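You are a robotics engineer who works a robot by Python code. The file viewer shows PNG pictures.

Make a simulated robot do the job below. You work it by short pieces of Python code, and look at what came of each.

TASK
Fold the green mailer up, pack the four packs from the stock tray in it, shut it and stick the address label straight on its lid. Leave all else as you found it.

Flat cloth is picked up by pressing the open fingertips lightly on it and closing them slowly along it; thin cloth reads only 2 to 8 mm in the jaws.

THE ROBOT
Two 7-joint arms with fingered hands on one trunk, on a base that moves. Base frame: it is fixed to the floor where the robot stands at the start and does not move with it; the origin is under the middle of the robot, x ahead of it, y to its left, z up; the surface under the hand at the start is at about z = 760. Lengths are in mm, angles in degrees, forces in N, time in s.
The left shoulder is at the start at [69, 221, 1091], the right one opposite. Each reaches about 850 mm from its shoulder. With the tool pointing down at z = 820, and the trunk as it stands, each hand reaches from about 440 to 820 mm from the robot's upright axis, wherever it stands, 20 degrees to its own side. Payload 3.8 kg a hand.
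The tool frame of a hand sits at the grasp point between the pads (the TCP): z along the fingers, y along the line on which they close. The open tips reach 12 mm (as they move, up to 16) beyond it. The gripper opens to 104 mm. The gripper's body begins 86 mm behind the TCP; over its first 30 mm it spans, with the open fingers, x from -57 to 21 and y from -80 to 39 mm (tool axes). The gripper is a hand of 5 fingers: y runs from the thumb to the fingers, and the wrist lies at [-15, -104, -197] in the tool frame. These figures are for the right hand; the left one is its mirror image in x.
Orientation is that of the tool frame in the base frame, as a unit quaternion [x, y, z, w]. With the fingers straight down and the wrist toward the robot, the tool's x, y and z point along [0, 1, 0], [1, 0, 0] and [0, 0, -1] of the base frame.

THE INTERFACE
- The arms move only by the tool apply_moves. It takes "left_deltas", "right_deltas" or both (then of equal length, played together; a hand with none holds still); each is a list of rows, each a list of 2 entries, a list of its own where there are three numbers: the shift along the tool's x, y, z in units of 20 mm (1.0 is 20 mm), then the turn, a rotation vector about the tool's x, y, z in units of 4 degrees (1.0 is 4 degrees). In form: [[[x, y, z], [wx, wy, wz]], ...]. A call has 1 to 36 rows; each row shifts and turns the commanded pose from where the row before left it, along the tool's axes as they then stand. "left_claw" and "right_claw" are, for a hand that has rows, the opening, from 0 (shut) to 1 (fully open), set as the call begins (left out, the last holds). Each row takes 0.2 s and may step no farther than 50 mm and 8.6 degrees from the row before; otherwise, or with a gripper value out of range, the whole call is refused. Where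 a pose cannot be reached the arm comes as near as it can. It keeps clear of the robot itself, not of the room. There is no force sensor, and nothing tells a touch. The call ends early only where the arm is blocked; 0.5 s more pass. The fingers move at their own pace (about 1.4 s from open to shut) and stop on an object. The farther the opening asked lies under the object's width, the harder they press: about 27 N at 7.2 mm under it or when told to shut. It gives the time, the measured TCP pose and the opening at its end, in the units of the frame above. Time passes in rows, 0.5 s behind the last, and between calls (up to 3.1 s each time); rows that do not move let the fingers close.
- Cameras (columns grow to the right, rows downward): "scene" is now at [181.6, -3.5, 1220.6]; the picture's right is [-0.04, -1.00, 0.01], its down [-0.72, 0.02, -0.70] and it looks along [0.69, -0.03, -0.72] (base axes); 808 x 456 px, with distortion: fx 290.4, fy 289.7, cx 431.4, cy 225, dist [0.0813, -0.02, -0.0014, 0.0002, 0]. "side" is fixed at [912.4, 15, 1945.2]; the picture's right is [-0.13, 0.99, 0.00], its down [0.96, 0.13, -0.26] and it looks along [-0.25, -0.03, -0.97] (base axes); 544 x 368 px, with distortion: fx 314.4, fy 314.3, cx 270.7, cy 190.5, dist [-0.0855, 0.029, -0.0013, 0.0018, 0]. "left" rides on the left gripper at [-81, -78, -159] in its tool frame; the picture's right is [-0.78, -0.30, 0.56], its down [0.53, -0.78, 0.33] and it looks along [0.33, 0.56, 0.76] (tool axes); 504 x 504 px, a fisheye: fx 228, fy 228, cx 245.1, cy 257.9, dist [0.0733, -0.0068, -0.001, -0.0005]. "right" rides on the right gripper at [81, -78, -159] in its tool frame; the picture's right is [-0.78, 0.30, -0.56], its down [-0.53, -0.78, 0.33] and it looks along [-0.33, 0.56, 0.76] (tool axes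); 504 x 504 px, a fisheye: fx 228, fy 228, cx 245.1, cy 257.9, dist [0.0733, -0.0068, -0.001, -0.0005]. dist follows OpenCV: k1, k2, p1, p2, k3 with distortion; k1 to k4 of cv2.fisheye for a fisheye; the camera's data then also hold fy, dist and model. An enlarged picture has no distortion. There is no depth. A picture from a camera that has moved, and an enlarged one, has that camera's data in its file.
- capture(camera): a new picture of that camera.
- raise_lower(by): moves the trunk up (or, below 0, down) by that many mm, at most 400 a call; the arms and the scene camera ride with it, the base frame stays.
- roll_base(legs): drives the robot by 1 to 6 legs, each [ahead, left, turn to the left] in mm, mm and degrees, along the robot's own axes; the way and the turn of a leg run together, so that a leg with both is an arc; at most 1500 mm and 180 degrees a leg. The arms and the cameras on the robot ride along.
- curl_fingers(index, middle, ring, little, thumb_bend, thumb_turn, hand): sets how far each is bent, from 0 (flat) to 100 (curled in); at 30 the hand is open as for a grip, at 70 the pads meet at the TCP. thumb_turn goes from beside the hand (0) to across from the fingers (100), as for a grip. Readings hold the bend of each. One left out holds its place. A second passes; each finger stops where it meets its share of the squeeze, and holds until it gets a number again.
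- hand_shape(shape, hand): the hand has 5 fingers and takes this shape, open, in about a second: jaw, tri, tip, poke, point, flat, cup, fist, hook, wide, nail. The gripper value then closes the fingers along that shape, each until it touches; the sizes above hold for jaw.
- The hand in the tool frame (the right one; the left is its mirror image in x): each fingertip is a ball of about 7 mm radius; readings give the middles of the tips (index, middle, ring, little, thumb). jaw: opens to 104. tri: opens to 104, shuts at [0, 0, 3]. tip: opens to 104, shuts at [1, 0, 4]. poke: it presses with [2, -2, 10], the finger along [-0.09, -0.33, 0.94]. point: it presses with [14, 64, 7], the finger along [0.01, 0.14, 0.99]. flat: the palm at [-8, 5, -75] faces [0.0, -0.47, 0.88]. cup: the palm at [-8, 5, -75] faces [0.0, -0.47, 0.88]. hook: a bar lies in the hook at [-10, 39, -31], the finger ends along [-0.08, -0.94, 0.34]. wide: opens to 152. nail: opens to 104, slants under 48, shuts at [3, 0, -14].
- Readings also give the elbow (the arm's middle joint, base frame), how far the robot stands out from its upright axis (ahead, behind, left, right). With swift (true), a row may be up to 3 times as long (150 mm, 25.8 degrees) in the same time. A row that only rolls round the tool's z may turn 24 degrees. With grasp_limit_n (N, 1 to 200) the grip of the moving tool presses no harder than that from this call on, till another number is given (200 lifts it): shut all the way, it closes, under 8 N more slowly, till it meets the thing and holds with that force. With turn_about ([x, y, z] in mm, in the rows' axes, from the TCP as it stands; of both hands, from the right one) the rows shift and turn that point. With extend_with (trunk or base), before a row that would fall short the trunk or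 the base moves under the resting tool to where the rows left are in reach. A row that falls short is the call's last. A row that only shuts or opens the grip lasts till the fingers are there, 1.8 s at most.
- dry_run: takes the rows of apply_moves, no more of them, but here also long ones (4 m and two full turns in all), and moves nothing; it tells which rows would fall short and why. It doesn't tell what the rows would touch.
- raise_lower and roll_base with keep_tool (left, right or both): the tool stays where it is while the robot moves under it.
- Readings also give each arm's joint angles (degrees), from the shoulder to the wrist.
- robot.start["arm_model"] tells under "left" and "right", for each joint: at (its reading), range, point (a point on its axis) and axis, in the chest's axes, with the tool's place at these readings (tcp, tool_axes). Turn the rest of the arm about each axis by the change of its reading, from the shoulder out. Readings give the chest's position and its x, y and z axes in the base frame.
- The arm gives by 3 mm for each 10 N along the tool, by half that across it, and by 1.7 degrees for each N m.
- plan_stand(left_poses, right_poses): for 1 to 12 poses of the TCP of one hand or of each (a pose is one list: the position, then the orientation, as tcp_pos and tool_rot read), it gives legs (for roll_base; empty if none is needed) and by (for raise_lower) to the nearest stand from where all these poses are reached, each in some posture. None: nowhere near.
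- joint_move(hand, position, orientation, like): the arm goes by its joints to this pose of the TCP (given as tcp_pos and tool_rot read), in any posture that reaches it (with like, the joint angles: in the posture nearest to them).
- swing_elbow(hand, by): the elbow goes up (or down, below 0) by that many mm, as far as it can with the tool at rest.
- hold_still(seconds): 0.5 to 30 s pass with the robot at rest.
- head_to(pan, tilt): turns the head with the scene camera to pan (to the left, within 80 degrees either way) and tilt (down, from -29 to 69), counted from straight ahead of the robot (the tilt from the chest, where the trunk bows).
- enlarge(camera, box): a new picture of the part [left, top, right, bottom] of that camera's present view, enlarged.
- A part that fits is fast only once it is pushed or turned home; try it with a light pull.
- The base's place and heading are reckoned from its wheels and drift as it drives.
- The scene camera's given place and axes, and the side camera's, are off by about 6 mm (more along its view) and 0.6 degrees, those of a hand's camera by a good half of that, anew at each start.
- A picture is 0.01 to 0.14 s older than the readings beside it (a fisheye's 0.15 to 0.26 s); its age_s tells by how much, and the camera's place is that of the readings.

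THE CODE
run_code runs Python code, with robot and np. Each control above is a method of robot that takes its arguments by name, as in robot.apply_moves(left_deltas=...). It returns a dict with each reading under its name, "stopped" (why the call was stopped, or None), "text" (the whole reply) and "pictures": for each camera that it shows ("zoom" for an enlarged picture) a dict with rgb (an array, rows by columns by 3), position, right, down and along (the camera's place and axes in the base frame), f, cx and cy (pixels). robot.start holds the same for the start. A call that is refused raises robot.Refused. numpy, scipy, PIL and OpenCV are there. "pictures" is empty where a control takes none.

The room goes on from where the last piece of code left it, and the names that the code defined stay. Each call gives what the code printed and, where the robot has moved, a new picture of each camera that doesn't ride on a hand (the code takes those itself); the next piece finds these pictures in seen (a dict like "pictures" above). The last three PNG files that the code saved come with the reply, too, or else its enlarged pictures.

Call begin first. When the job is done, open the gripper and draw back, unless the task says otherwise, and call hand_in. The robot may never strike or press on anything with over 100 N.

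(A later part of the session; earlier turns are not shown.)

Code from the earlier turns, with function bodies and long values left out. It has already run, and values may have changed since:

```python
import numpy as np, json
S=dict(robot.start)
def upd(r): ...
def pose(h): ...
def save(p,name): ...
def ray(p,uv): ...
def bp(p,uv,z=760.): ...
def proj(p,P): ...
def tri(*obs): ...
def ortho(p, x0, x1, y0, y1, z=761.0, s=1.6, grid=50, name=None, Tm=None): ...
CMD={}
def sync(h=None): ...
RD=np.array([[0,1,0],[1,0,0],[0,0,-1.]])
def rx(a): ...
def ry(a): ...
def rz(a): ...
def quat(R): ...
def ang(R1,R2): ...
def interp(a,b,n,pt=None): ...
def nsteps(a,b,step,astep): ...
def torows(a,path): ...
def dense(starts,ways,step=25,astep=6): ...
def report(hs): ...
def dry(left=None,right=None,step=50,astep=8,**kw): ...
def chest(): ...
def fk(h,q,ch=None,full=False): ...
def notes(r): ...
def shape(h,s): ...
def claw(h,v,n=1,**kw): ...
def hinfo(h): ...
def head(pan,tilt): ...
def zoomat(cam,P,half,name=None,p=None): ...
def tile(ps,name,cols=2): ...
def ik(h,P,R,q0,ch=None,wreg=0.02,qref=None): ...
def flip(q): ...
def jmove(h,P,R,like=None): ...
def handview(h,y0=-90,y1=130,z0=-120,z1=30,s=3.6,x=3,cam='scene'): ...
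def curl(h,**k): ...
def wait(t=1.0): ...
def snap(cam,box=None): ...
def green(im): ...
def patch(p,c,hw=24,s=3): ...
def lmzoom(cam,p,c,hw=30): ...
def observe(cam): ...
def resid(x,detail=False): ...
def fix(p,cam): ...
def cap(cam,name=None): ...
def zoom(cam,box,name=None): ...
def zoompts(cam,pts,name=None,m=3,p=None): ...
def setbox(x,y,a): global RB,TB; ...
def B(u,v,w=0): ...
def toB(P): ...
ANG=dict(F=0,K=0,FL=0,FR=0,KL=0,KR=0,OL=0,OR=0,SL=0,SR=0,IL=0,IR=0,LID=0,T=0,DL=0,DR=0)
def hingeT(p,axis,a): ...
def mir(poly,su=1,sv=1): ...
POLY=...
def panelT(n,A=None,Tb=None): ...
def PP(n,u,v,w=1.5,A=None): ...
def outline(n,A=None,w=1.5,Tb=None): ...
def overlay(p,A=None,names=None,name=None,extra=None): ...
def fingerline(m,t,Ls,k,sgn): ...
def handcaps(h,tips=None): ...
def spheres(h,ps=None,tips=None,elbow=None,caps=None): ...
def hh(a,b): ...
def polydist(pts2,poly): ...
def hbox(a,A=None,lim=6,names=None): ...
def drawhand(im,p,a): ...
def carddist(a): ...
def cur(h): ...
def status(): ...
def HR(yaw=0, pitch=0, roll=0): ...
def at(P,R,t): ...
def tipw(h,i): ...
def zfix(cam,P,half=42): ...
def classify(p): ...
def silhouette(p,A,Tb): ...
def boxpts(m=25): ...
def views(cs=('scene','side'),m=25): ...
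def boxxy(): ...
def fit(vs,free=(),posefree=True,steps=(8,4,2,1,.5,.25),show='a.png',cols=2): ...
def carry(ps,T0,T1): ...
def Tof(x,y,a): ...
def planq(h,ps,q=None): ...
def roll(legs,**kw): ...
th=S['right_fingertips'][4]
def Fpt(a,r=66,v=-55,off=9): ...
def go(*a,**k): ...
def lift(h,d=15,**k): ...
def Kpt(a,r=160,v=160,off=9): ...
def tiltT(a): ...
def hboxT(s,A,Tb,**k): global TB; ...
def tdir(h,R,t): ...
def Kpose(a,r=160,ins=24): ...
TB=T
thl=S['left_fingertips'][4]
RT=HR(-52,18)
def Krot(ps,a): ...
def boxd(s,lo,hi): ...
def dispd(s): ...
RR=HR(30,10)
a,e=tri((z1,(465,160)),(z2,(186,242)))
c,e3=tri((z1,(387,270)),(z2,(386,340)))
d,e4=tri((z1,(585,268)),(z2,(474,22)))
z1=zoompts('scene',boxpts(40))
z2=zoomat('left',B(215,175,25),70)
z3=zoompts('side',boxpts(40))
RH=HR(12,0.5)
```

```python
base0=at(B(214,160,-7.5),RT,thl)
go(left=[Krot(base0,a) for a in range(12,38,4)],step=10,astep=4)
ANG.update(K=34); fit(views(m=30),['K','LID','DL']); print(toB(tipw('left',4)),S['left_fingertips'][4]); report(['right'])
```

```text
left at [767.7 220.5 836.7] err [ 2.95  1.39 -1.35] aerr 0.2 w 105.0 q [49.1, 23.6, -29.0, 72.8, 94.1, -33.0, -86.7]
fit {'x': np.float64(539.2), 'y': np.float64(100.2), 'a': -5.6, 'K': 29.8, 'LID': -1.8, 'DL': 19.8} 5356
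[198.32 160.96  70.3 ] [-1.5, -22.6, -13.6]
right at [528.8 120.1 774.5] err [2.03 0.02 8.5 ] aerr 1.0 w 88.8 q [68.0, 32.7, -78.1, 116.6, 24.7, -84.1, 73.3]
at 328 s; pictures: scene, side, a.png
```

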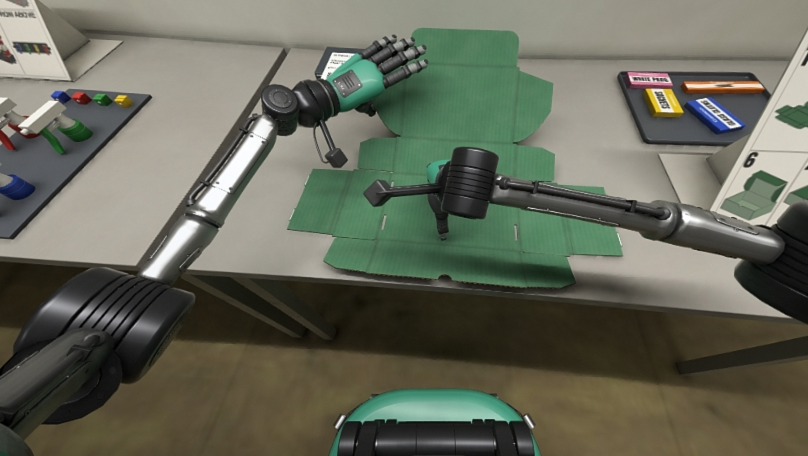

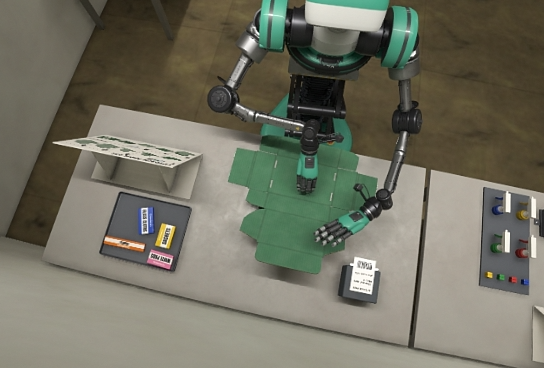

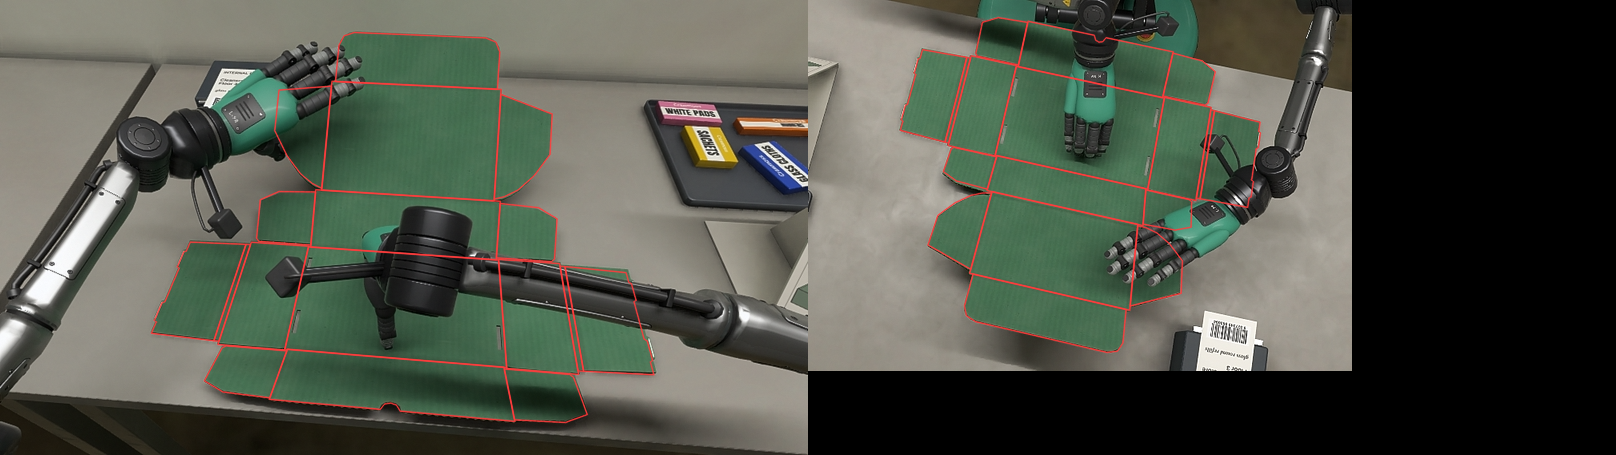

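```python
base1=at(B(197,146,-7.5),RT,thl)
go(left=[Krot(base1,37)]+[Krot(base1,a) for a in range(40,66,4)],step=8,astep=4)
ANG.update(K=58); fit(views(m=30),['K','LID','DL']); print(toB(tipw('left',4)),S['left_fingertips'][4]); report(['right']); status()
```

```text
left at [706.2 215.  877.5] err [1.92 2.27 1.44] aerr 0.5 w 105.2 q [27.4, 13.6, -10.4, 89.2, 110.2, -35.7, -132.4]
fit {'x': np.float64(539.5), 'y': np.float64(99.8), 'a': -5.3, 'K': 62.0, 'LID': -10.8, 'DL': 27.0} 7239
[142.93 150.3  103.74] [-0.7, -23.3, -13.7]
right at [528.8 120.4 774.2] err [2.03 0.32 8.2 ] aerr 0.8 w 91.9 q [68.0, 32.7, -78.0, 116.5, 25.0, -84.1, 73.1]
hands (99.2, 'palm', 'palm') card (182.6, 'fore') L [('OL', 'cam', 2.0), ('SL', 'cam', 6.0), ('table', 'cam', 5.0)] R [('B', 'th2', -1.9), ('B', 'idx2', 0.3), ('B', 'mid2', 0.6), ('B', 'ring2', 4.3), ('table', 'th2', 1.1)]
at 331 s; pictures: scene, side, a.png
```

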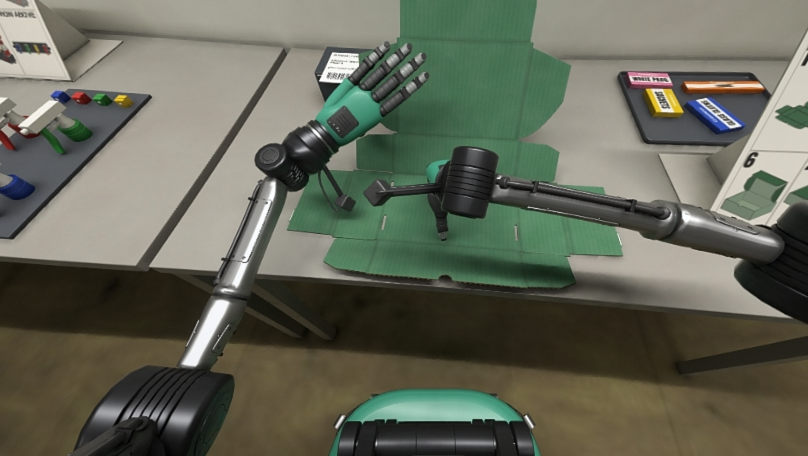

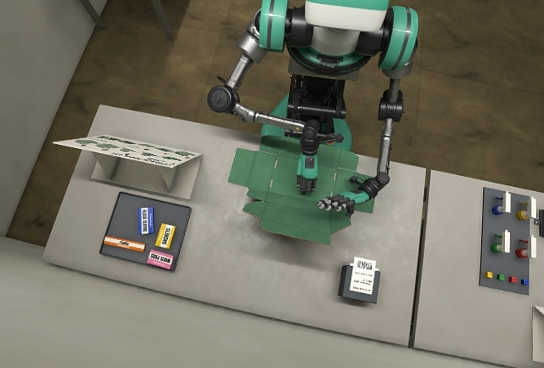

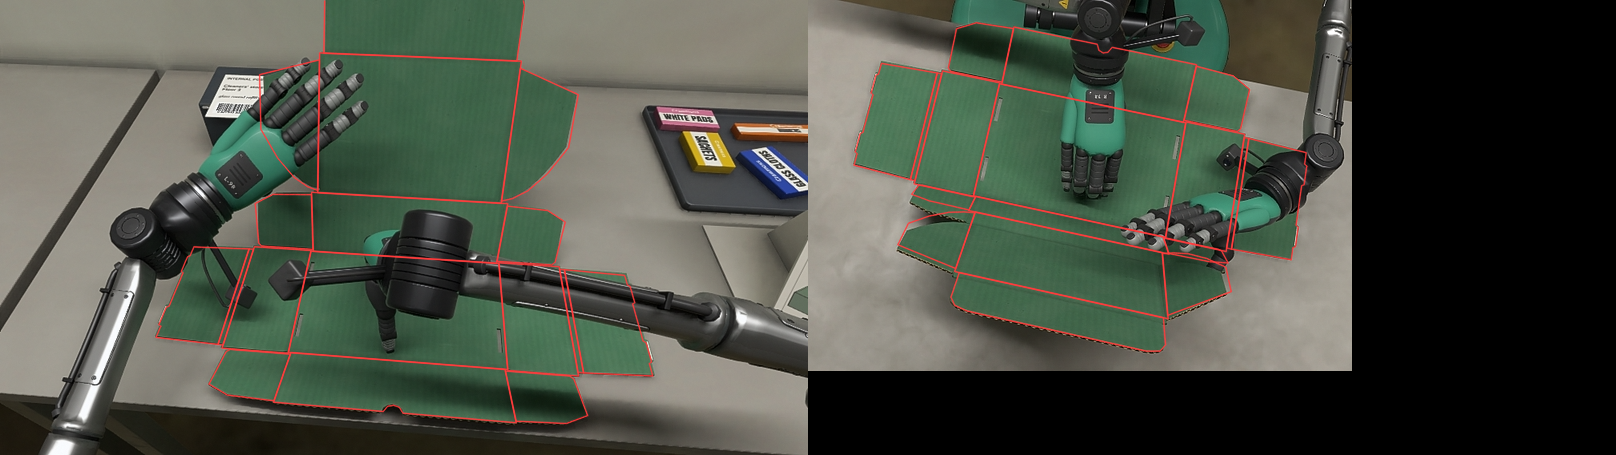

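```python
def fit(vs,free=(),posefree=True,steps=(8,4,2,1,.5,.25),show='a.png',cols=2):
    cl=[classify(p) for p in vs]; x=dict(zip(['x','y','a'],boxxy())); x.update({k:float(ANG[k]) for k in free})
    def cost(x):
        Tb=np.eye(4);Tb[:3,:3]=rz(x['a']);Tb[:3,3]=[x['x'],x['y'],761]; A=dict(ANG);A.update({k:x[k] for k in free})
        return sum(float((np.abs(silhouette(p,A,Tb)-g)*ok).sum()) for p,(g,ok) in zip(vs,cl))
    c=cost(x); dirs=([{'x':1},{'y':1},{'a':.25}] if posefree else [])+[{k:1} for k in free]
    for a,b,ra in[('K','LID',1.4),('K','LID',1.),('LID','T',3),('OL','SL',2),('OR','SR',2),('OL','IL',2),('OR','IR',2),('SL','IL',1),('SR','IR',1)]:
        if a in free and b in free: dirs.append({a:1,b:-ra})
    if posefree and 'K' in free: dirs.append({'x':1,'K':.3})
    for st in steps:
        for it in range(12):
            imp=False
            for d in dirs:
                for sg in(1,-1):
                    y=dict(x)
                    for k in d: y[k]+=sg*st*d[k]
                    cc=cost(y)
                    if cc<c-1: x,c,imp=y,cc,True; break
            if not imp: break
    setbox(x['x'],x['y'],x['a']); ANG.update({k:x[k] for k in free}); print('fit',{k:round(float(v),1) for k,v in x.items()},round(c))
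    if show: tile([overlay(p) for p in vs],show,cols)
fit(views(m=30),['K','LID','DL'],show=None)
out=at(B(190,200,-9),RT,thl)
go(left=[Krot(base1,a) for a in range(60,35,-4)]+[Krot(base1,33),Krot(out,35)],step=8,astep=4)
out2=Krot(at(B(175,275,0),RT,thl),37)
print(dispd(spheres('left',out2)),hbox(spheres('left',out2),dict(ANG,K=35,LID=0,DL=5)))
go(left=out2)
ANG.update(K=34,LID=0,DL=5); fit(views(m=30),['K','LID','DL','T'])
```

```text
fit {'x': 538.8, 'y': 99.8, 'a': -5.4, 'K': 49.4, 'LID': 6.3, 'DL': 31.8} 5322
left at [748.  264.2 820.8] err [-1.13  1.55  0.16] aerr 0.3 w 103.3 q [44.6, 28.7, -26.1, 75.5, 99.7, -35.3, -90.8]
(79.2, 'ring2') []
left at [738.7 340.9 822.9] err [1.95 1.76 0.12] aerr 0.1 w 103.3 q [40.6, 32.6, -17.0, 73.9, 107.1, -43.4, -100.1]
fit {'x': 539.0, 'y': 99.2, 'a': -5.3, 'K': 18.1, 'LID': -1.1, 'DL': 15.2, 'T': -0.8} 5516
at 338 s; pictures: scene, side, a.png
```

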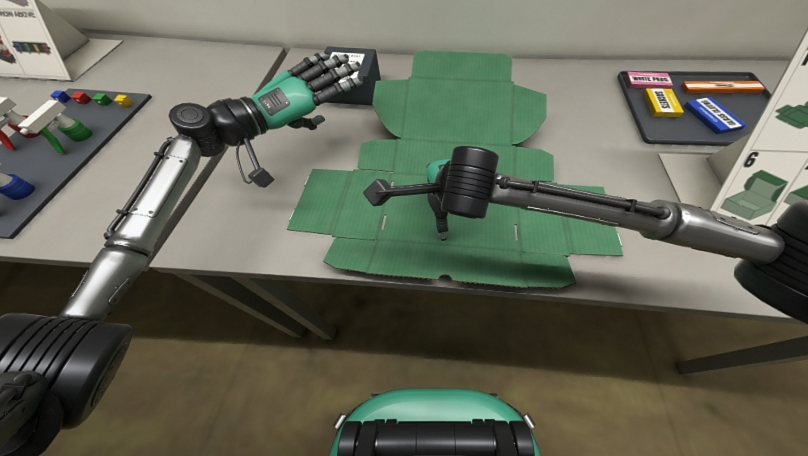

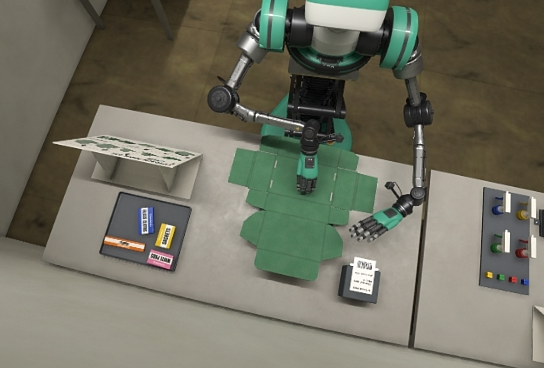

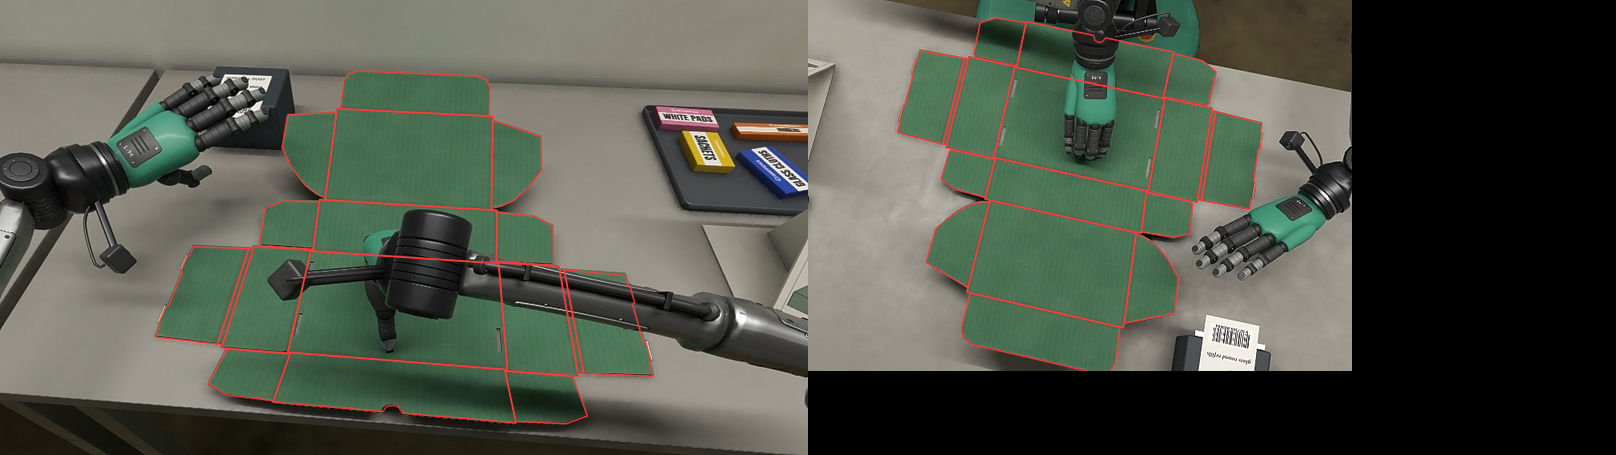

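```python
def Kth(a,u=190,v=138,n=-7.5,yaw=None,rho=None,pitch=18):
    yaw=np.interp(a,[18,60],[-66,-88]) if yaw is None else yaw
    rho=np.interp(a,[18,40,112],[18,36,76]) if rho is None else rho
    P=(TB@hingeT([79.3,0,1.5],(0,-1,0),a)@np.array([u,v,n,1.]))[:3]
    R=RB@ry(-rho)@rz(yaw)@ry(-pitch)@RD
    return at(P,R,thl)
q=None; sr=cur('right')
for ps in (Kth(18,170,215,-9),Kth(18,180,180,-9),Kth(18,190,138,-9)):
    q,el,e=planq('left',ps,q); s=spheres('left',ps,elbow=el); print(q,round(e,1),hbox(s,lim=8),dispd(s))
for a in(30,45,60,75,90,100,112):
    ps=Kth(a); q,el,e=planq('left',ps,q); s=spheres('left',ps,elbow=el); A=dict(ANG,K=a-7,LID=5,DL=28); print(a,q,round(e,1),hbox(s,A,lim=12),hh(s,sr),hbox(sr,A,lim=12,names=['K','LID','T','DL','DR']))
```

```text
[ 58.65  25.32 -31.69  54.85  97.04 -58.73 -89.02] 0.0 [] (53.7, 'lit0')
[ 60.09  22.05 -33.68  54.39  94.82 -56.17 -86.45] 0.0 [] (57.4, 'palm')
[ 61.83  17.92 -36.    53.18  92.22 -53.19 -83.63] 0.0 [('DL', 'th1', 4.8), ('DL', 'th2', 6.6)] (75.1, 'palm')
30 [ 58.53  21.07 -34.3   61.98  93.56 -53.61 -91.74] 0.0 [('DL', 'th2', 0.2), ('DL', 'th1', 4.7)] (125.6, 'idx0', 'mid0') [('table', 'th2', 1.1)]
45 [  54.87   24.9   -32.94   72.     94.25  -54.3  -100.5 ] 0.0 [('DL', 'th2', 0.2), ('DL', 'th1', 3.5), ('DL', 'th0', 8.8)] (100.4, 'idx2', 'ring0') [('table', 'th2', 1.1)]
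60 [  52.08   29.06  -32.6    81.36   93.61  -55.36 -106.03] 0.0 [('DL', 'th2', 0.2), ('DL', 'th1', 1.6), ('DL', 'th0', 4.6)] (70.5, 'idx1', 'idx0') [('table', 'th2', 1.1)]
75 [  44.32   33.11  -29.45   92.81   93.13  -49.85 -109.63] 0.0 [('DL', 'th2', 0.2), ('DL', 'th1', 1.2), ('DL', 'th0', 2.5)] (47.4, 'idx1', 'idx0') [('table', 'th2', 1.1)]
90 [  35.43   36.03  -25.66  102.25   93.65  -44.32 -116.35] 0.0 [('DL', 'th2', 0.2), ('DL', 'th0', 0.4), ('DL', 'th1', 0.5)] (22.7, 'idx1', 'palm') [('table', 'th2', 1.1)]
100 [  28.85   37.    -22.77  107.26   95.01  -41.   -123.18] 0.0 [('LID', 'lit2', 10.1), ('DL', 'th0', -1.1), ('DL', 'th1', 0.1), ('DL', 'th2', 0.2), ('DL', 'palm', 11.5)] (7.6, 'idx2', 'palm') [('table', 'th2', 1.1)]
112 [  20.43   36.41  -18.79  111.68   97.93  -38.34 -134.37] 0.0 [('LID', 'lit2', 3.1), ('LID', 'ring2', 8.5), ('LID', 'lit1', 11.0), ('DL', 'th0', -2.8), ('DL', 'th1', -0.1), ('DL', 'th2', 0.1), ('DL', 'palm', 4.9)] (-10.7, 'idx2', 'palm') [('K', 'ring0', 9.7), ('K', 'ring1', 10.2), ('K', 'lit1', 11.4), ('table', 'th2', 1.1)]
at 338 s; pictures: none, as the robot has not moved
```

```python
go(left=[Kth(18,170,215,-9),Kth(18,180,180,-9),Kth(18,190,139,-9)],step=12)
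i1=zoomat('left',tipw('left',4),70)
go(left=[Kth(a) for a in range(22,63,4)],step=10,astep=5)
i2=zoomat('left',tipw('left',4),70); report(['right'])
go(left=[Kth(a) for a in range(66,92,4)],step=10,astep=5)
i3=zoomat('left',tipw('left',4),70); report(['right'])
tile([i1,i2,i3],'b.png',3)
ANG.update(K=82,LID=5,DL=28); fit(views(m=30),['K','LID','DL'])
```

```text
left at [752.4 199.2 782.3] err [ 2.01  1.81 -0.66] aerr 0.3 w 103.3 q [62.2, 18.4, -36.9, 52.7, 93.6, -52.8, -84.3]
left at [697.4 200.1 853.7] err [1.67 1.46 0.81] aerr 0.4 w 105.3 q [52.1, 30.9, -33.8, 82.8, 95.6, -53.6, -107.0]
right at [529.1 121.7 772.7] err [2.33 1.62 6.7 ] aerr 0.9 w 90.9 q [68.1, 32.7, -77.9, 116.6, 25.1, -84.3, 73.2]
left at [648.6 205.2 873.3] err [3.01 1.9  1.06] aerr 0.4 w 105.5 q [37.0, 38.3, -27.9, 101.9, 96.7, -42.6, -117.5]
right at [528.9 122.  772.8] err [2.13 1.92 6.8 ] aerr 1.0 w 91.4 q [68.1, 32.7, -78.0, 116.6, 25.0, -84.2, 73.2]
fit {'x': 539.0, 'y': 99.8, 'a': -5.5, 'K': 78.2, 'LID': 1.2, 'DL': 32.8} 7037
at 346 s; pictures: scene, side, b.png, a.png
```

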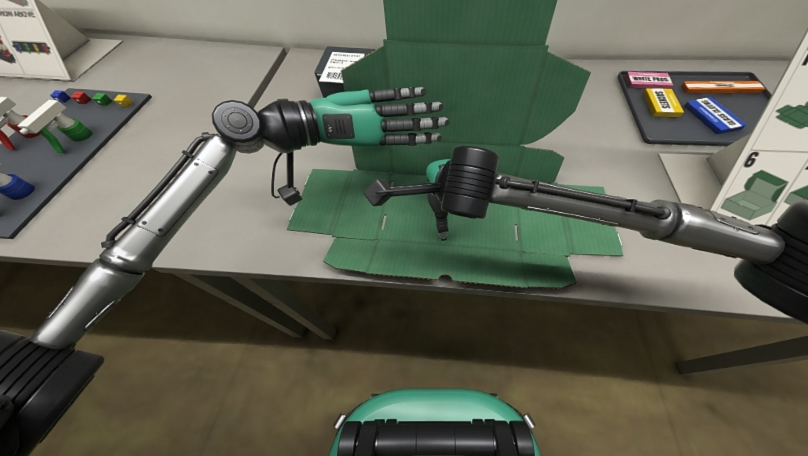

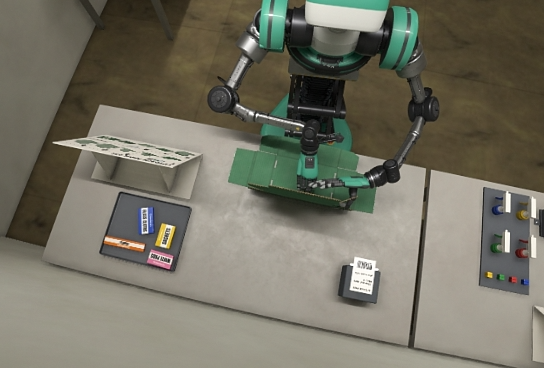

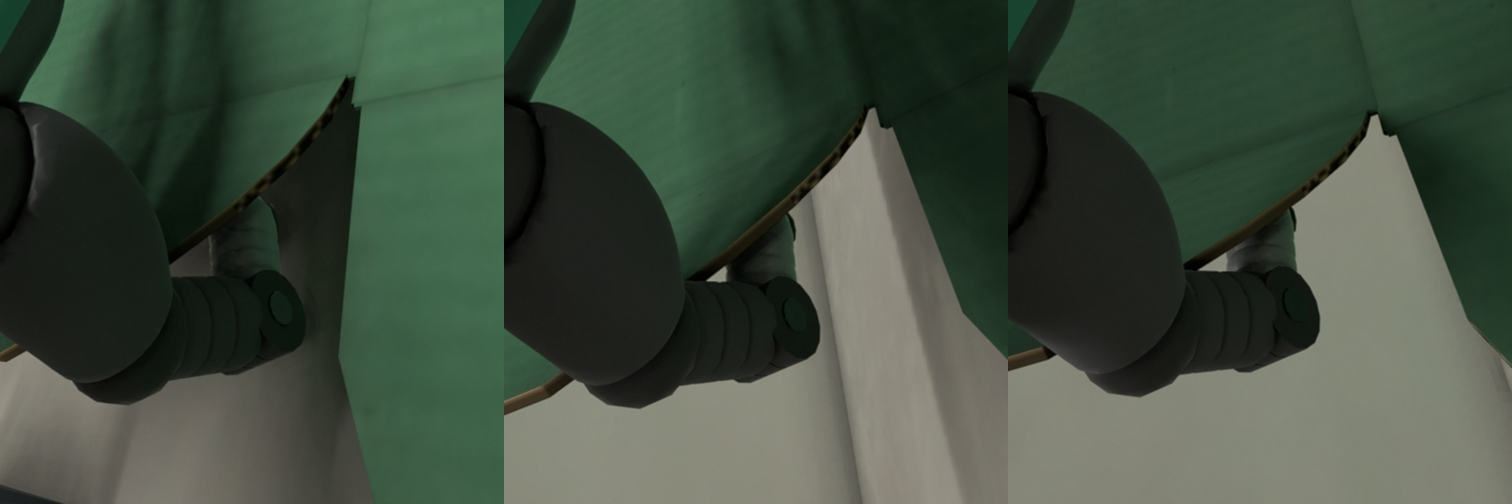

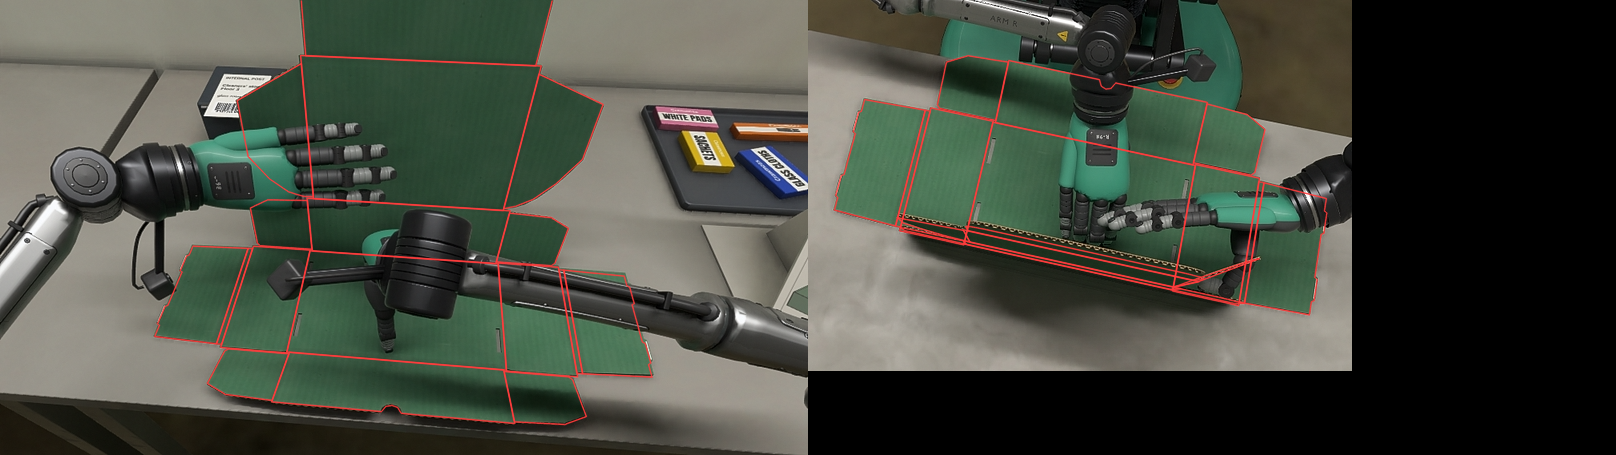

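```python
go(left=[Kth(a) for a in range(86,45,-4)]+[Kth(46,180,180,-9),Kth(46,170,260,-9)],step=12,astep=5)
ANG.update(K=48,LID=0,DL=16); fit(views(m=30),['K','LID','DL','T'])
```

```text
left at [722.8 322.3 818.1] err [ 2.59  2.88 -0.05] aerr 0.2 w 102.8 q [54.2, 33.3, -26.7, 63.4, 105.6, -65.0, -115.1]
fit {'x': 539.0, 'y': 100.0, 'a': -5.4, 'K': 39.5, 'LID': -1.3, 'DL': 19.8, 'T': 1.8} 5761
at 351 s; pictures: scene, side, a.png
```

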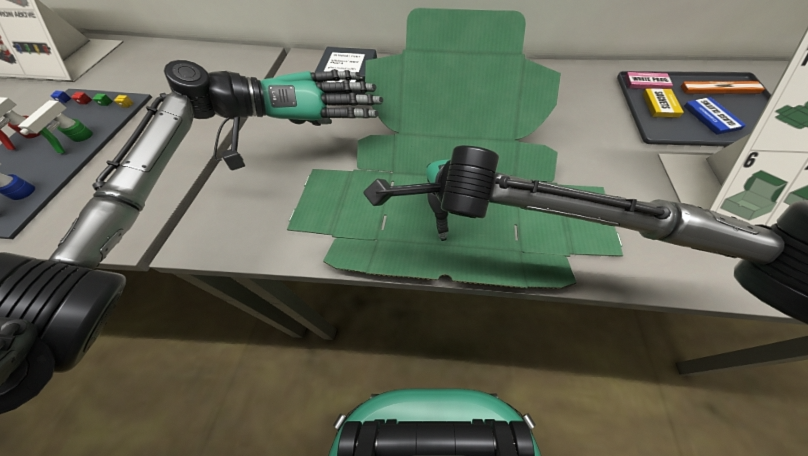

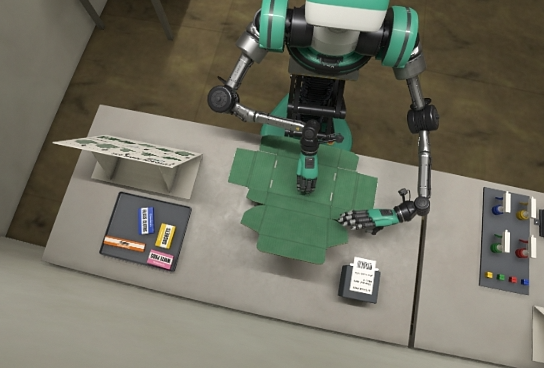

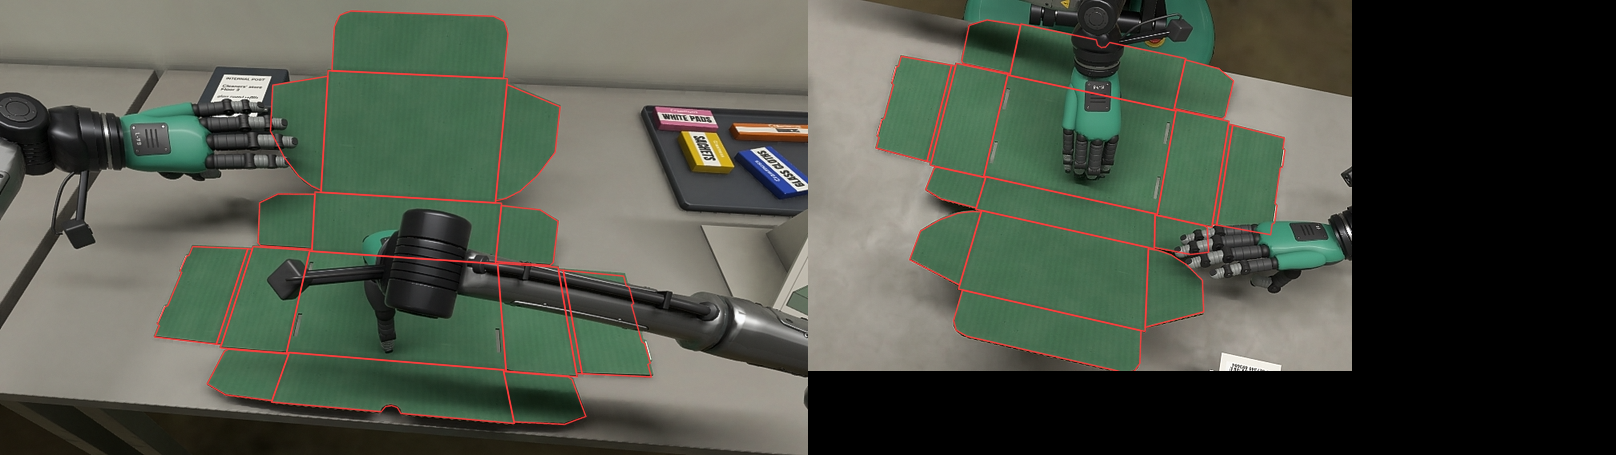

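```python
go(left=(CMD['left'][0]+[-30,60,50],CMD['left'][1]),quiet=True)
shape('left','jaw'); claw('left',0.45); wait(2); hinfo('left')
tm=S['left_fingertips'][1]
def Kj(a,r=165,v=112,n=-8,lag=0,tw=0):
    t=np.radians(a-lag); y=np.array([np.sin(t),0,-np.cos(t)]); z=np.array([0,-1.,0]); R=RB@np.c_[np.cross(y,z),y,z]@rx(tw)
    P=(TB@hingeT([79.3,0,1.5],(0,-1,0),a)@np.array([79.3+r,v,n,1.]))[:3]
    return at(P,R,tm)
q=None
for tw in(0,-15):
  for ps in (Kj(39.5,v=215,n=-10,tw=tw),Kj(39.5,v=160,n=-10,tw=tw),Kj(39.5,n=-10,tw=tw)):
    q,el,e=planq('left',ps,q); s=spheres('left',ps,elbow=el); print(tw,q,round(e,1),hbox(s,lim=8),dispd(s))
for a in(60,90,110,130,150):
    ps=Kj(a); q,el,e=planq('left',ps,q); s=spheres('left',ps,elbow=el); A=dict(ANG,K=a-4,LID=8); print(a,q,round(e,1),hbox(s,A,lim=12),hh(s,sr),hbox(sr,A,lim=8,names=['K','LID','T','DL','DR'])[:4])
```

```text
left jaw w 46.6 bend [52.0, 52.0, 52.0, 52.0, 51.0, 100.0] tips [[-6.2, 30.0, 4.6], [10.1, 29.8, 3.1], [28.1, 31.3, 0.2], [42.0, 32.7, -12.5], [-0.2, -30.5, 3.6]]
0 [ 80.54  20.41 -36.46  20.37 103.89 -76.72  45.41] 0.0 [] (18.6, 'idx0')
0 [ 73.14  21.99 -37.58  38.47 102.65 -69.77  56.21] 0.1 [] (24.4, 'idx0')
0 [ 70.82  20.43 -39.35  45.43 100.62 -64.92  62.02] 0.0 [('LID', 'idx2', 0.7), ('LID', 'mid2', 0.8), ('LID', 'ring2', 2.7), ('DL', 'mid2', 1.3), ('DL', 'idx2', 1.7), ('DL', 'ring2', 2.7), ('DL', 'lit2', 7.9)] (36.8, 'idx0')
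-15 [ 69.7   33.05 -41.45  57.11  92.24 -62.34  72.4 ] 0.0 [] (26.9, 'mid0')
-15 [ 68.86  30.78 -44.13  62.95  88.05 -58.53  80.28] 0.0 [] (35.7, 'mid0')
-15 [ 69.02  27.8  -46.73  65.91  83.85 -55.78  86.7 ] 0.0 [('LID', 'mid2', 0.8), ('LID', 'idx2', 1.0), ('LID', 'ring2', 1.9), ('LID', 'lit2', 7.0), ('LID', 'idx1', 7.3), ('DL', 'palm', -4.0), ('DL', 'mid2', 1.3), ('DL', 'idx2', 1.6), ('DL', 'ring2', 1.9), ('DL', 'lit0', 2.2), ('DL', 'lit2', 4.1), ('DL', 'ring0', 4.6), ('DL', 'idx1', 5.2), ('DL', 'idx0', 6.8), ('DL', 'mid0', 7.3)] (57.2, 'idx0')
60 [ 53.71  30.87 -30.95  76.64  99.55 -52.66  56.5 ] 0.0 [('LID', 'mid2', 1.4), ('LID', 'ring2', 1.6), ('LID', 'idx2', 2.7), ('LID', 'lit2', 7.9), ('LID', 'idx1', 11.2), ('DL', 'ring2', 1.6), ('DL', 'mid2', 1.8), ('DL', 'idx2', 3.6), ('DL', 'lit2', 5.7), ('DL', 'palm', 9.9), ('DL', 'idx1', 10.6)] (140.8, 'th2', 'palm') [('table', 'th2', 1.1)]
90 [ 27.65  29.61 -12.96  99.6  105.05 -44.6   24.8 ] 0.0 [('LID', 'mid2', 1.4), ('LID', 'ring2', 1.6), ('LID', 'idx2', 2.7), ('LID', 'lit2', 7.9), ('LID', 'idx1', 11.2), ('DL', 'ring2', 1.6), ('DL', 'mid2', 1.8), ('DL', 'idx2', 3.6), ('DL', 'lit2', 5.7), ('DL', 'palm', 9.9), ('DL', 'idx1', 10.6)] (92.8, 'th2', 'palm') [('table', 'th2', 1.1)]
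110 [ 13.89  19.31  -2.22 104.2  113.81 -51.85  -6.89] 0.0 [('LID', 'mid2', 1.4), ('LID', 'ring2', 1.6), ('LID', 'idx2', 2.7), ('LID', 'lit2', 7.9), ('LID', 'idx1', 11.2), ('DL', 'ring2', 1.6), ('DL', 'mid2', 1.8), ('DL', 'idx2', 3.6), ('DL', 'lit2', 5.7), ('DL', 'palm', 9.9), ('DL', 'idx1', 10.6), ('table', 'fore', -1.3)] (59.6, 'th2', 'cam') [('table', 'th2', 1.1)]
130 [  7.46   9.86   3.83  99.8  122.42 -67.11 -37.13] 0.0 [('LID', 'mid2', 1.4), ('LID', 'ring2', 1.6), ('LID', 'idx2', 2.7), ('LID', 'lit2', 7.9), ('LID', 'idx1', 11.2), ('DL', 'ring2', 1.6), ('DL', 'mid2', 1.8), ('DL', 'idx2', 3.6), ('DL', 'lit2', 5.7), ('DL', 'palm', 9.9), ('DL', 'idx1', 10.6), ('table', 'fore', -15.3)] (54.4, 'th2', 'cam') [('K', 'mid0', -9.8), ('K', 'lit1', -9.3), ('K', 'mid1', -8.7), ('K', 'ring1', -8.6)]
150 [  8.62   5.16   6.27  86.8  127.72 -85.83 -63.67] 0.0 [('LID', 'mid2', 1.4), ('LID', 'ring2', 1.6), ('LID', 'idx2', 2.7), ('LID', 'lit2', 7.9), ('LID', 'idx1', 11.2), ('DL', 'ring2', 1.6), ('DL', 'mid2', 1.8), ('DL', 'idx2', 3.6), ('DL', 'lit2', 5.7), ('DL', 'palm', 9.9), ('DL', 'idx1', 10.6), ('SL', 'wrist', 10.0), ('SL', 'palm', 11.2), ('IL', 'wrist', -13.8), ('IL', 'palm', 2.9), ('table', 'wrist', -66.1)] (56.8, 'idx2', 'cam') [('K', 'idx1', -8.7), ('K', 'mid1', -7.5), ('K', 'ring2', -7.0), ('K', 'mid2', -6.7)]
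at 357 s; pictures: scene, side
```

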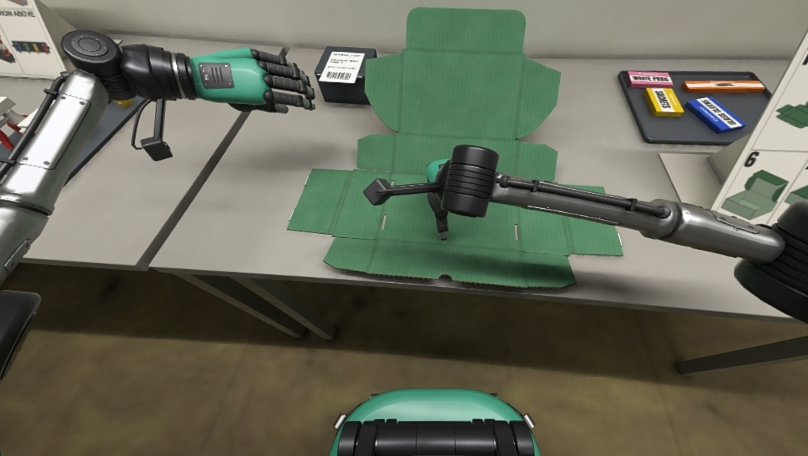

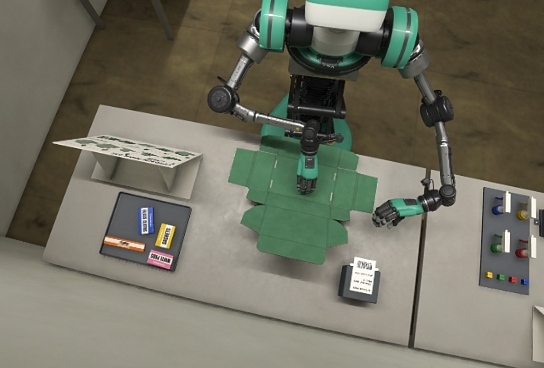

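```python
def tabled(s):
    P=s[1]; dx=np.maximum(0,(376.4+0.0815*P[:,1])-P[:,0]); dz=P[:,2]-760
    dz=np.where(dz<-30,-dz-30,np.where(dz<0,0,dz)); d=np.hypot(dx,dz)-s[2]; return round(float(d.min()),1),s[0][d.argmin()]
def hbox(a,A=None,lim=6,names=None):
    out=[]
    for n in names or POLY:
        T=panelT(n,A); q=(a[1]-T[:3,3])@T[:3,:3]; d=np.hypot(polydist(q[:,:2],POLY[n]),q[:,2]-1.5)-1.5-a[2]
        seen_=set()
        for i in np.argsort(d):
            if d[i]>lim or len(seen_)>=3: break
            if a[0][i] not in seen_: seen_.add(a[0][i]); out.append('%s:%s %.0f'%(n,a[0][i],d[i]))
    t=tabled(a)
    if t[0]<lim: out.append('table:%s %.0f'%(t[1],t[0]))
    return ', '.join(out)
def Kj2(a,**k): return Kj(a,lag=np.interp(a,[40,75,150],[0,0,60]),tw=np.interp(a,[40,70],[-6,-3]),**k)
p0=Kj2(39.5,v=225,n=-11); mid=(p0[0]+[-25,25,60],p0[1])
for ps in interp(CMD['left'],mid,4)+[p0]: s=spheres('left',ps); print(dispd(s),hbox(s,lim=10))
q=None
for a in(90,100,112):
    ps=Kj2(a); q,el,e=planq('left',ps,q); s=spheres('left',ps,elbow=el); A=dict(ANG,K=a-4,LID=8); print(a,q,round(e,1),hbox(s,A,lim=6),hh(s,sr),tabled(s),hbox(sr,A,lim=8,names=['K','LID','T','DL','DR']))
dry(left=[mid,p0,Kj2(39.5,n=-11)]+[Kj2(a) for a in(50,70,90,112)])
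```

```text
(88.7, 'ring2') 
(69.1, 'lit2') 
(65.6, 'lit1') 
(76.4, 'mid0') 
(19.9, 'mid0') 
90 [ 67.91  62.51 -71.83 104.62 162.95 -15.11   6.3 ] 0.1 LID:ring2 -2, LID:mid2 1, LID:lit2 4, DL:ring2 -2, DL:lit2 -1, DL:mid2 2 (100.3, 'th2', 'palm') (126.1, 'lit0') table:th2 2
100 [ 58.62  65.99 -64.21 110.87 163.5  -13.56   1.89] 0.0 LID:ring2 -5, LID:mid2 1, LID:lit2 4, DL:lit2 -5, DL:ring2 -5, DL:mid2 2 (84.4, 'th1', 'cam') (124.3, 'palm') table:th2 2
112 [ 41.79  68.12 -50.3  116.89 163.5  -13.    -4.36] 0.0 LID:ring2 -7, LID:mid2 1, LID:lit2 5, DL:lit2 -8, DL:ring2 -7, DL:lit1 -2 (50.8, 'th2', 'cam') (115.5, 'palm') K:ring0 6, K:ring1 7, table:th2 2
every row is in reach
left fingertips at the last pose, as now bent (base frame): [[580.0, 209.0, 935.0], [578.0, 209.0, 918.0], [577.0, 214.0, 901.0], [577.0, 226.0, 886.0], [519.0, 213.0, 937.0]]
at 357 s; pictures: scene, side
```

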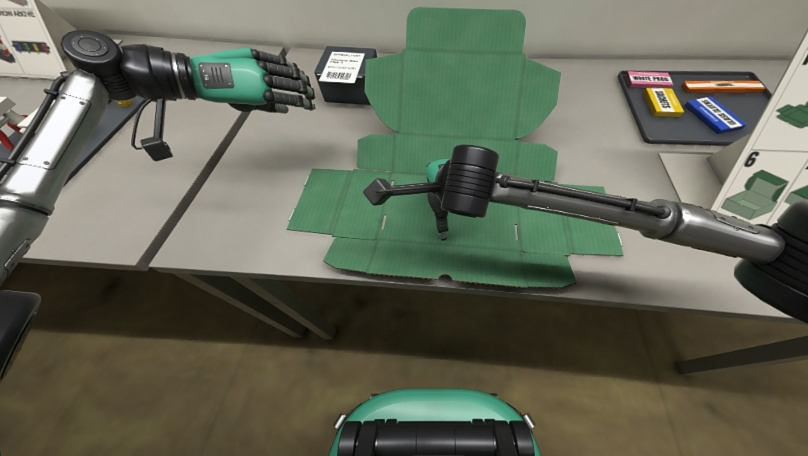

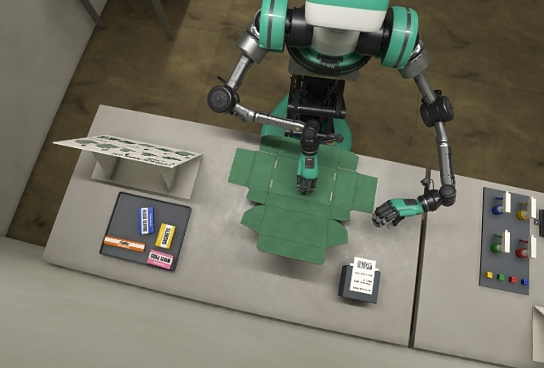

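```python
def Kj3(a): return Kj2(a,r=np.interp(a,[45,85],[165,128]),n=np.interp(a,[75,112,150],[-8,-13,-22]))
for a in(85,112): s=spheres('left',Kj3(a)); print(hbox(s,dict(ANG,K=a-3,LID=5),lim=8),hh(s,sr))
go(left=[mid,p0],step=20)
go(left=[Kj2(39.5,n=-11)],step=10)
go(left=[Kj3(a) for a in range(44,113,4)],step=10,astep=5); report(['right'])
ANG.update(K=106,LID=5); fit(views(m=30),['K','LID','DL'])
wait(30)
fit(views(m=30),['K','LID','DL'],show=None); report(['left','right']); hinfo('left')
```

```text
LID:ring2 -2, LID:mid2 -0, LID:idx2 3, DL:ring2 -2, DL:mid2 0, DL:lit2 0 (79.6, 'th2', 'palm')
LID:ring2 -5, LID:mid2 3, LID:lit2 4, DL:lit2 -7, DL:ring2 -5, DL:th0 -2 (69.3, 'th2', 'palm')
left at [765.3 305.6 888.3] err [2.59 0.91 0.95] aerr 0.4 w 46.6 q [76.5, 28.3, -44.9, 36.5, 107.6, -69.3, 54.7]
left at [753.9 194.7 888. ] err [1.9  2.5  0.65] aerr 0.3 w 46.6 q [72.4, 26.5, -50.2, 54.4, 102.7, -57.2, 70.4]
left at [570.1 211.  899.3] err [ 3.94 -0.46 -1.28] aerr 0.4 w 46.6 q [21.4, 47.2, -23.4, 109.2, 115.7, -27.6, 26.8]
right at [528.4 122.1 772.7] err [1.63 2.02 6.7 ] aerr 0.5 w 91.3 q [68.1, 32.6, -77.9, 116.4, 25.4, -84.1, 73.0]
fit {'x': 537.8, 'y': 99.5, 'a': -5.1, 'K': 107.2, 'LID': 4.9, 'DL': 24.8} 5228
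fit {'x': 537.5, 'y': 99.8, 'a': -4.9, 'K': 107.5, 'LID': 3.1, 'DL': 25.8} 5298
left at [568.  213.8 900.3] err [ 1.84  2.34 -0.28] aerr 0.9 w 46.6 q [21.1, 47.0, -23.0, 109.3, 115.9, -27.6, 26.3]
right at [528.7 121.8 771.9] err [1.93 1.72 5.9 ] aerr 0.6 w 91.4 q [68.0, 32.6, -78.0, 116.5, 25.2, -84.1, 73.1]
left jaw w 46.6 bend [52.0, 52.0, 52.0, 52.0, 51.0, 100.0] tips [[-6.2, 30.0, 4.6], [10.1, 29.8, 3.1], [27.8, 30.6, 1.9], [44.0, 32.4, -11.8], [-0.2, -30.9, 1.6]]
at 403 s; pictures: scene, side, a.png
```

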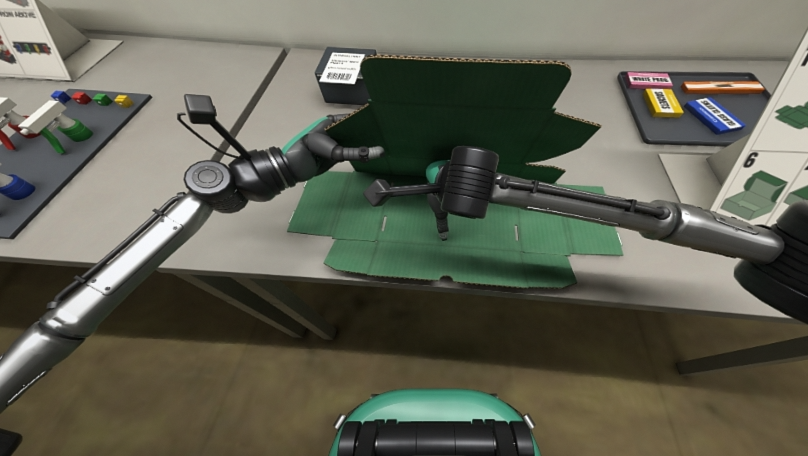

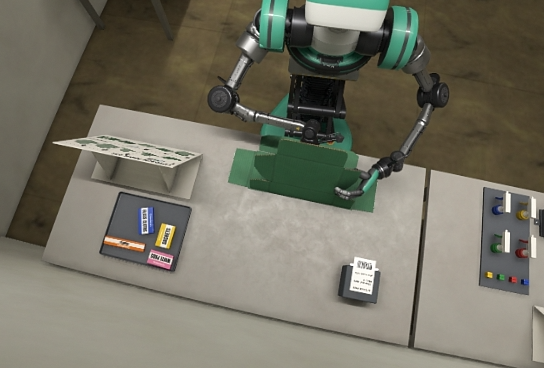

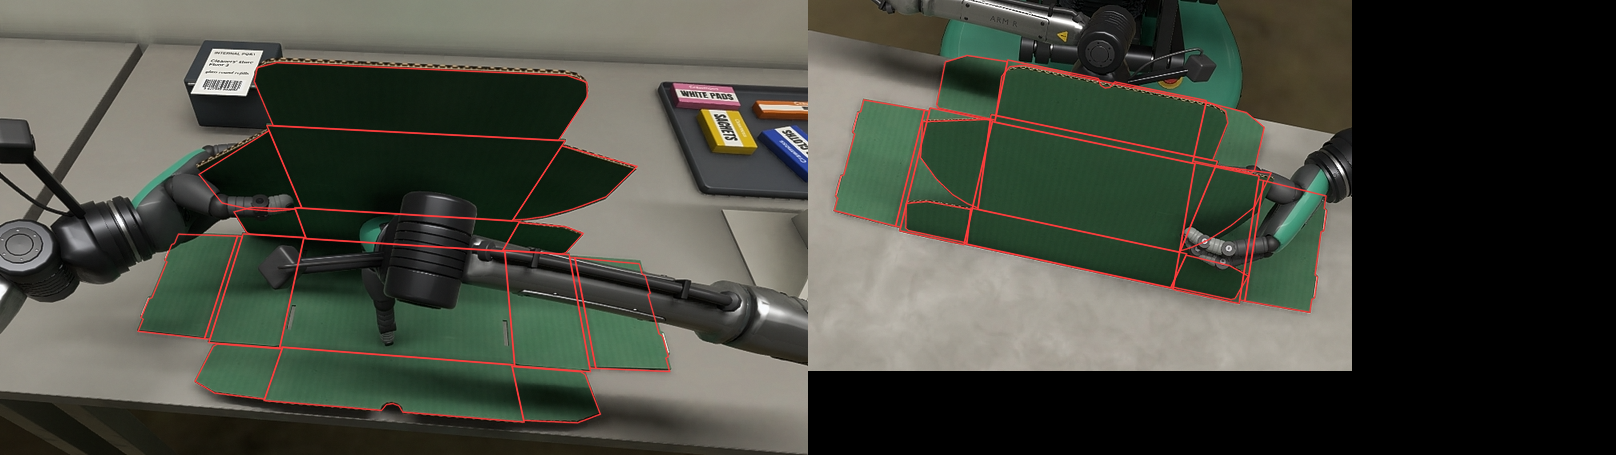

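```python
go(left=[Kj3(a) for a in range(108,79,-4)],step=10,astep=5,quiet=True)
ANG.update(K=82,LID=0,DL=20); fit(views(m=30),['K','LID'],show=None)
if ANG['K']+ANG['LID']*.4<83:
    go(left=[Kj3(a) for a in (76,72,68)],step=10,astep=5,quiet=True)
    ANG.update(K=72); fit(views(m=30),['K','LID'])
```

```text
fit {'x': 537.8, 'y': 99.8, 'a': -4.9, 'K': 81.8, 'LID': 0.9} 6339
fit {'x': 537.8, 'y': 100.0, 'a': -4.9, 'K': 75.3, 'LID': 0.2} 6926
at 407 s; pictures: scene, side, a.png
```

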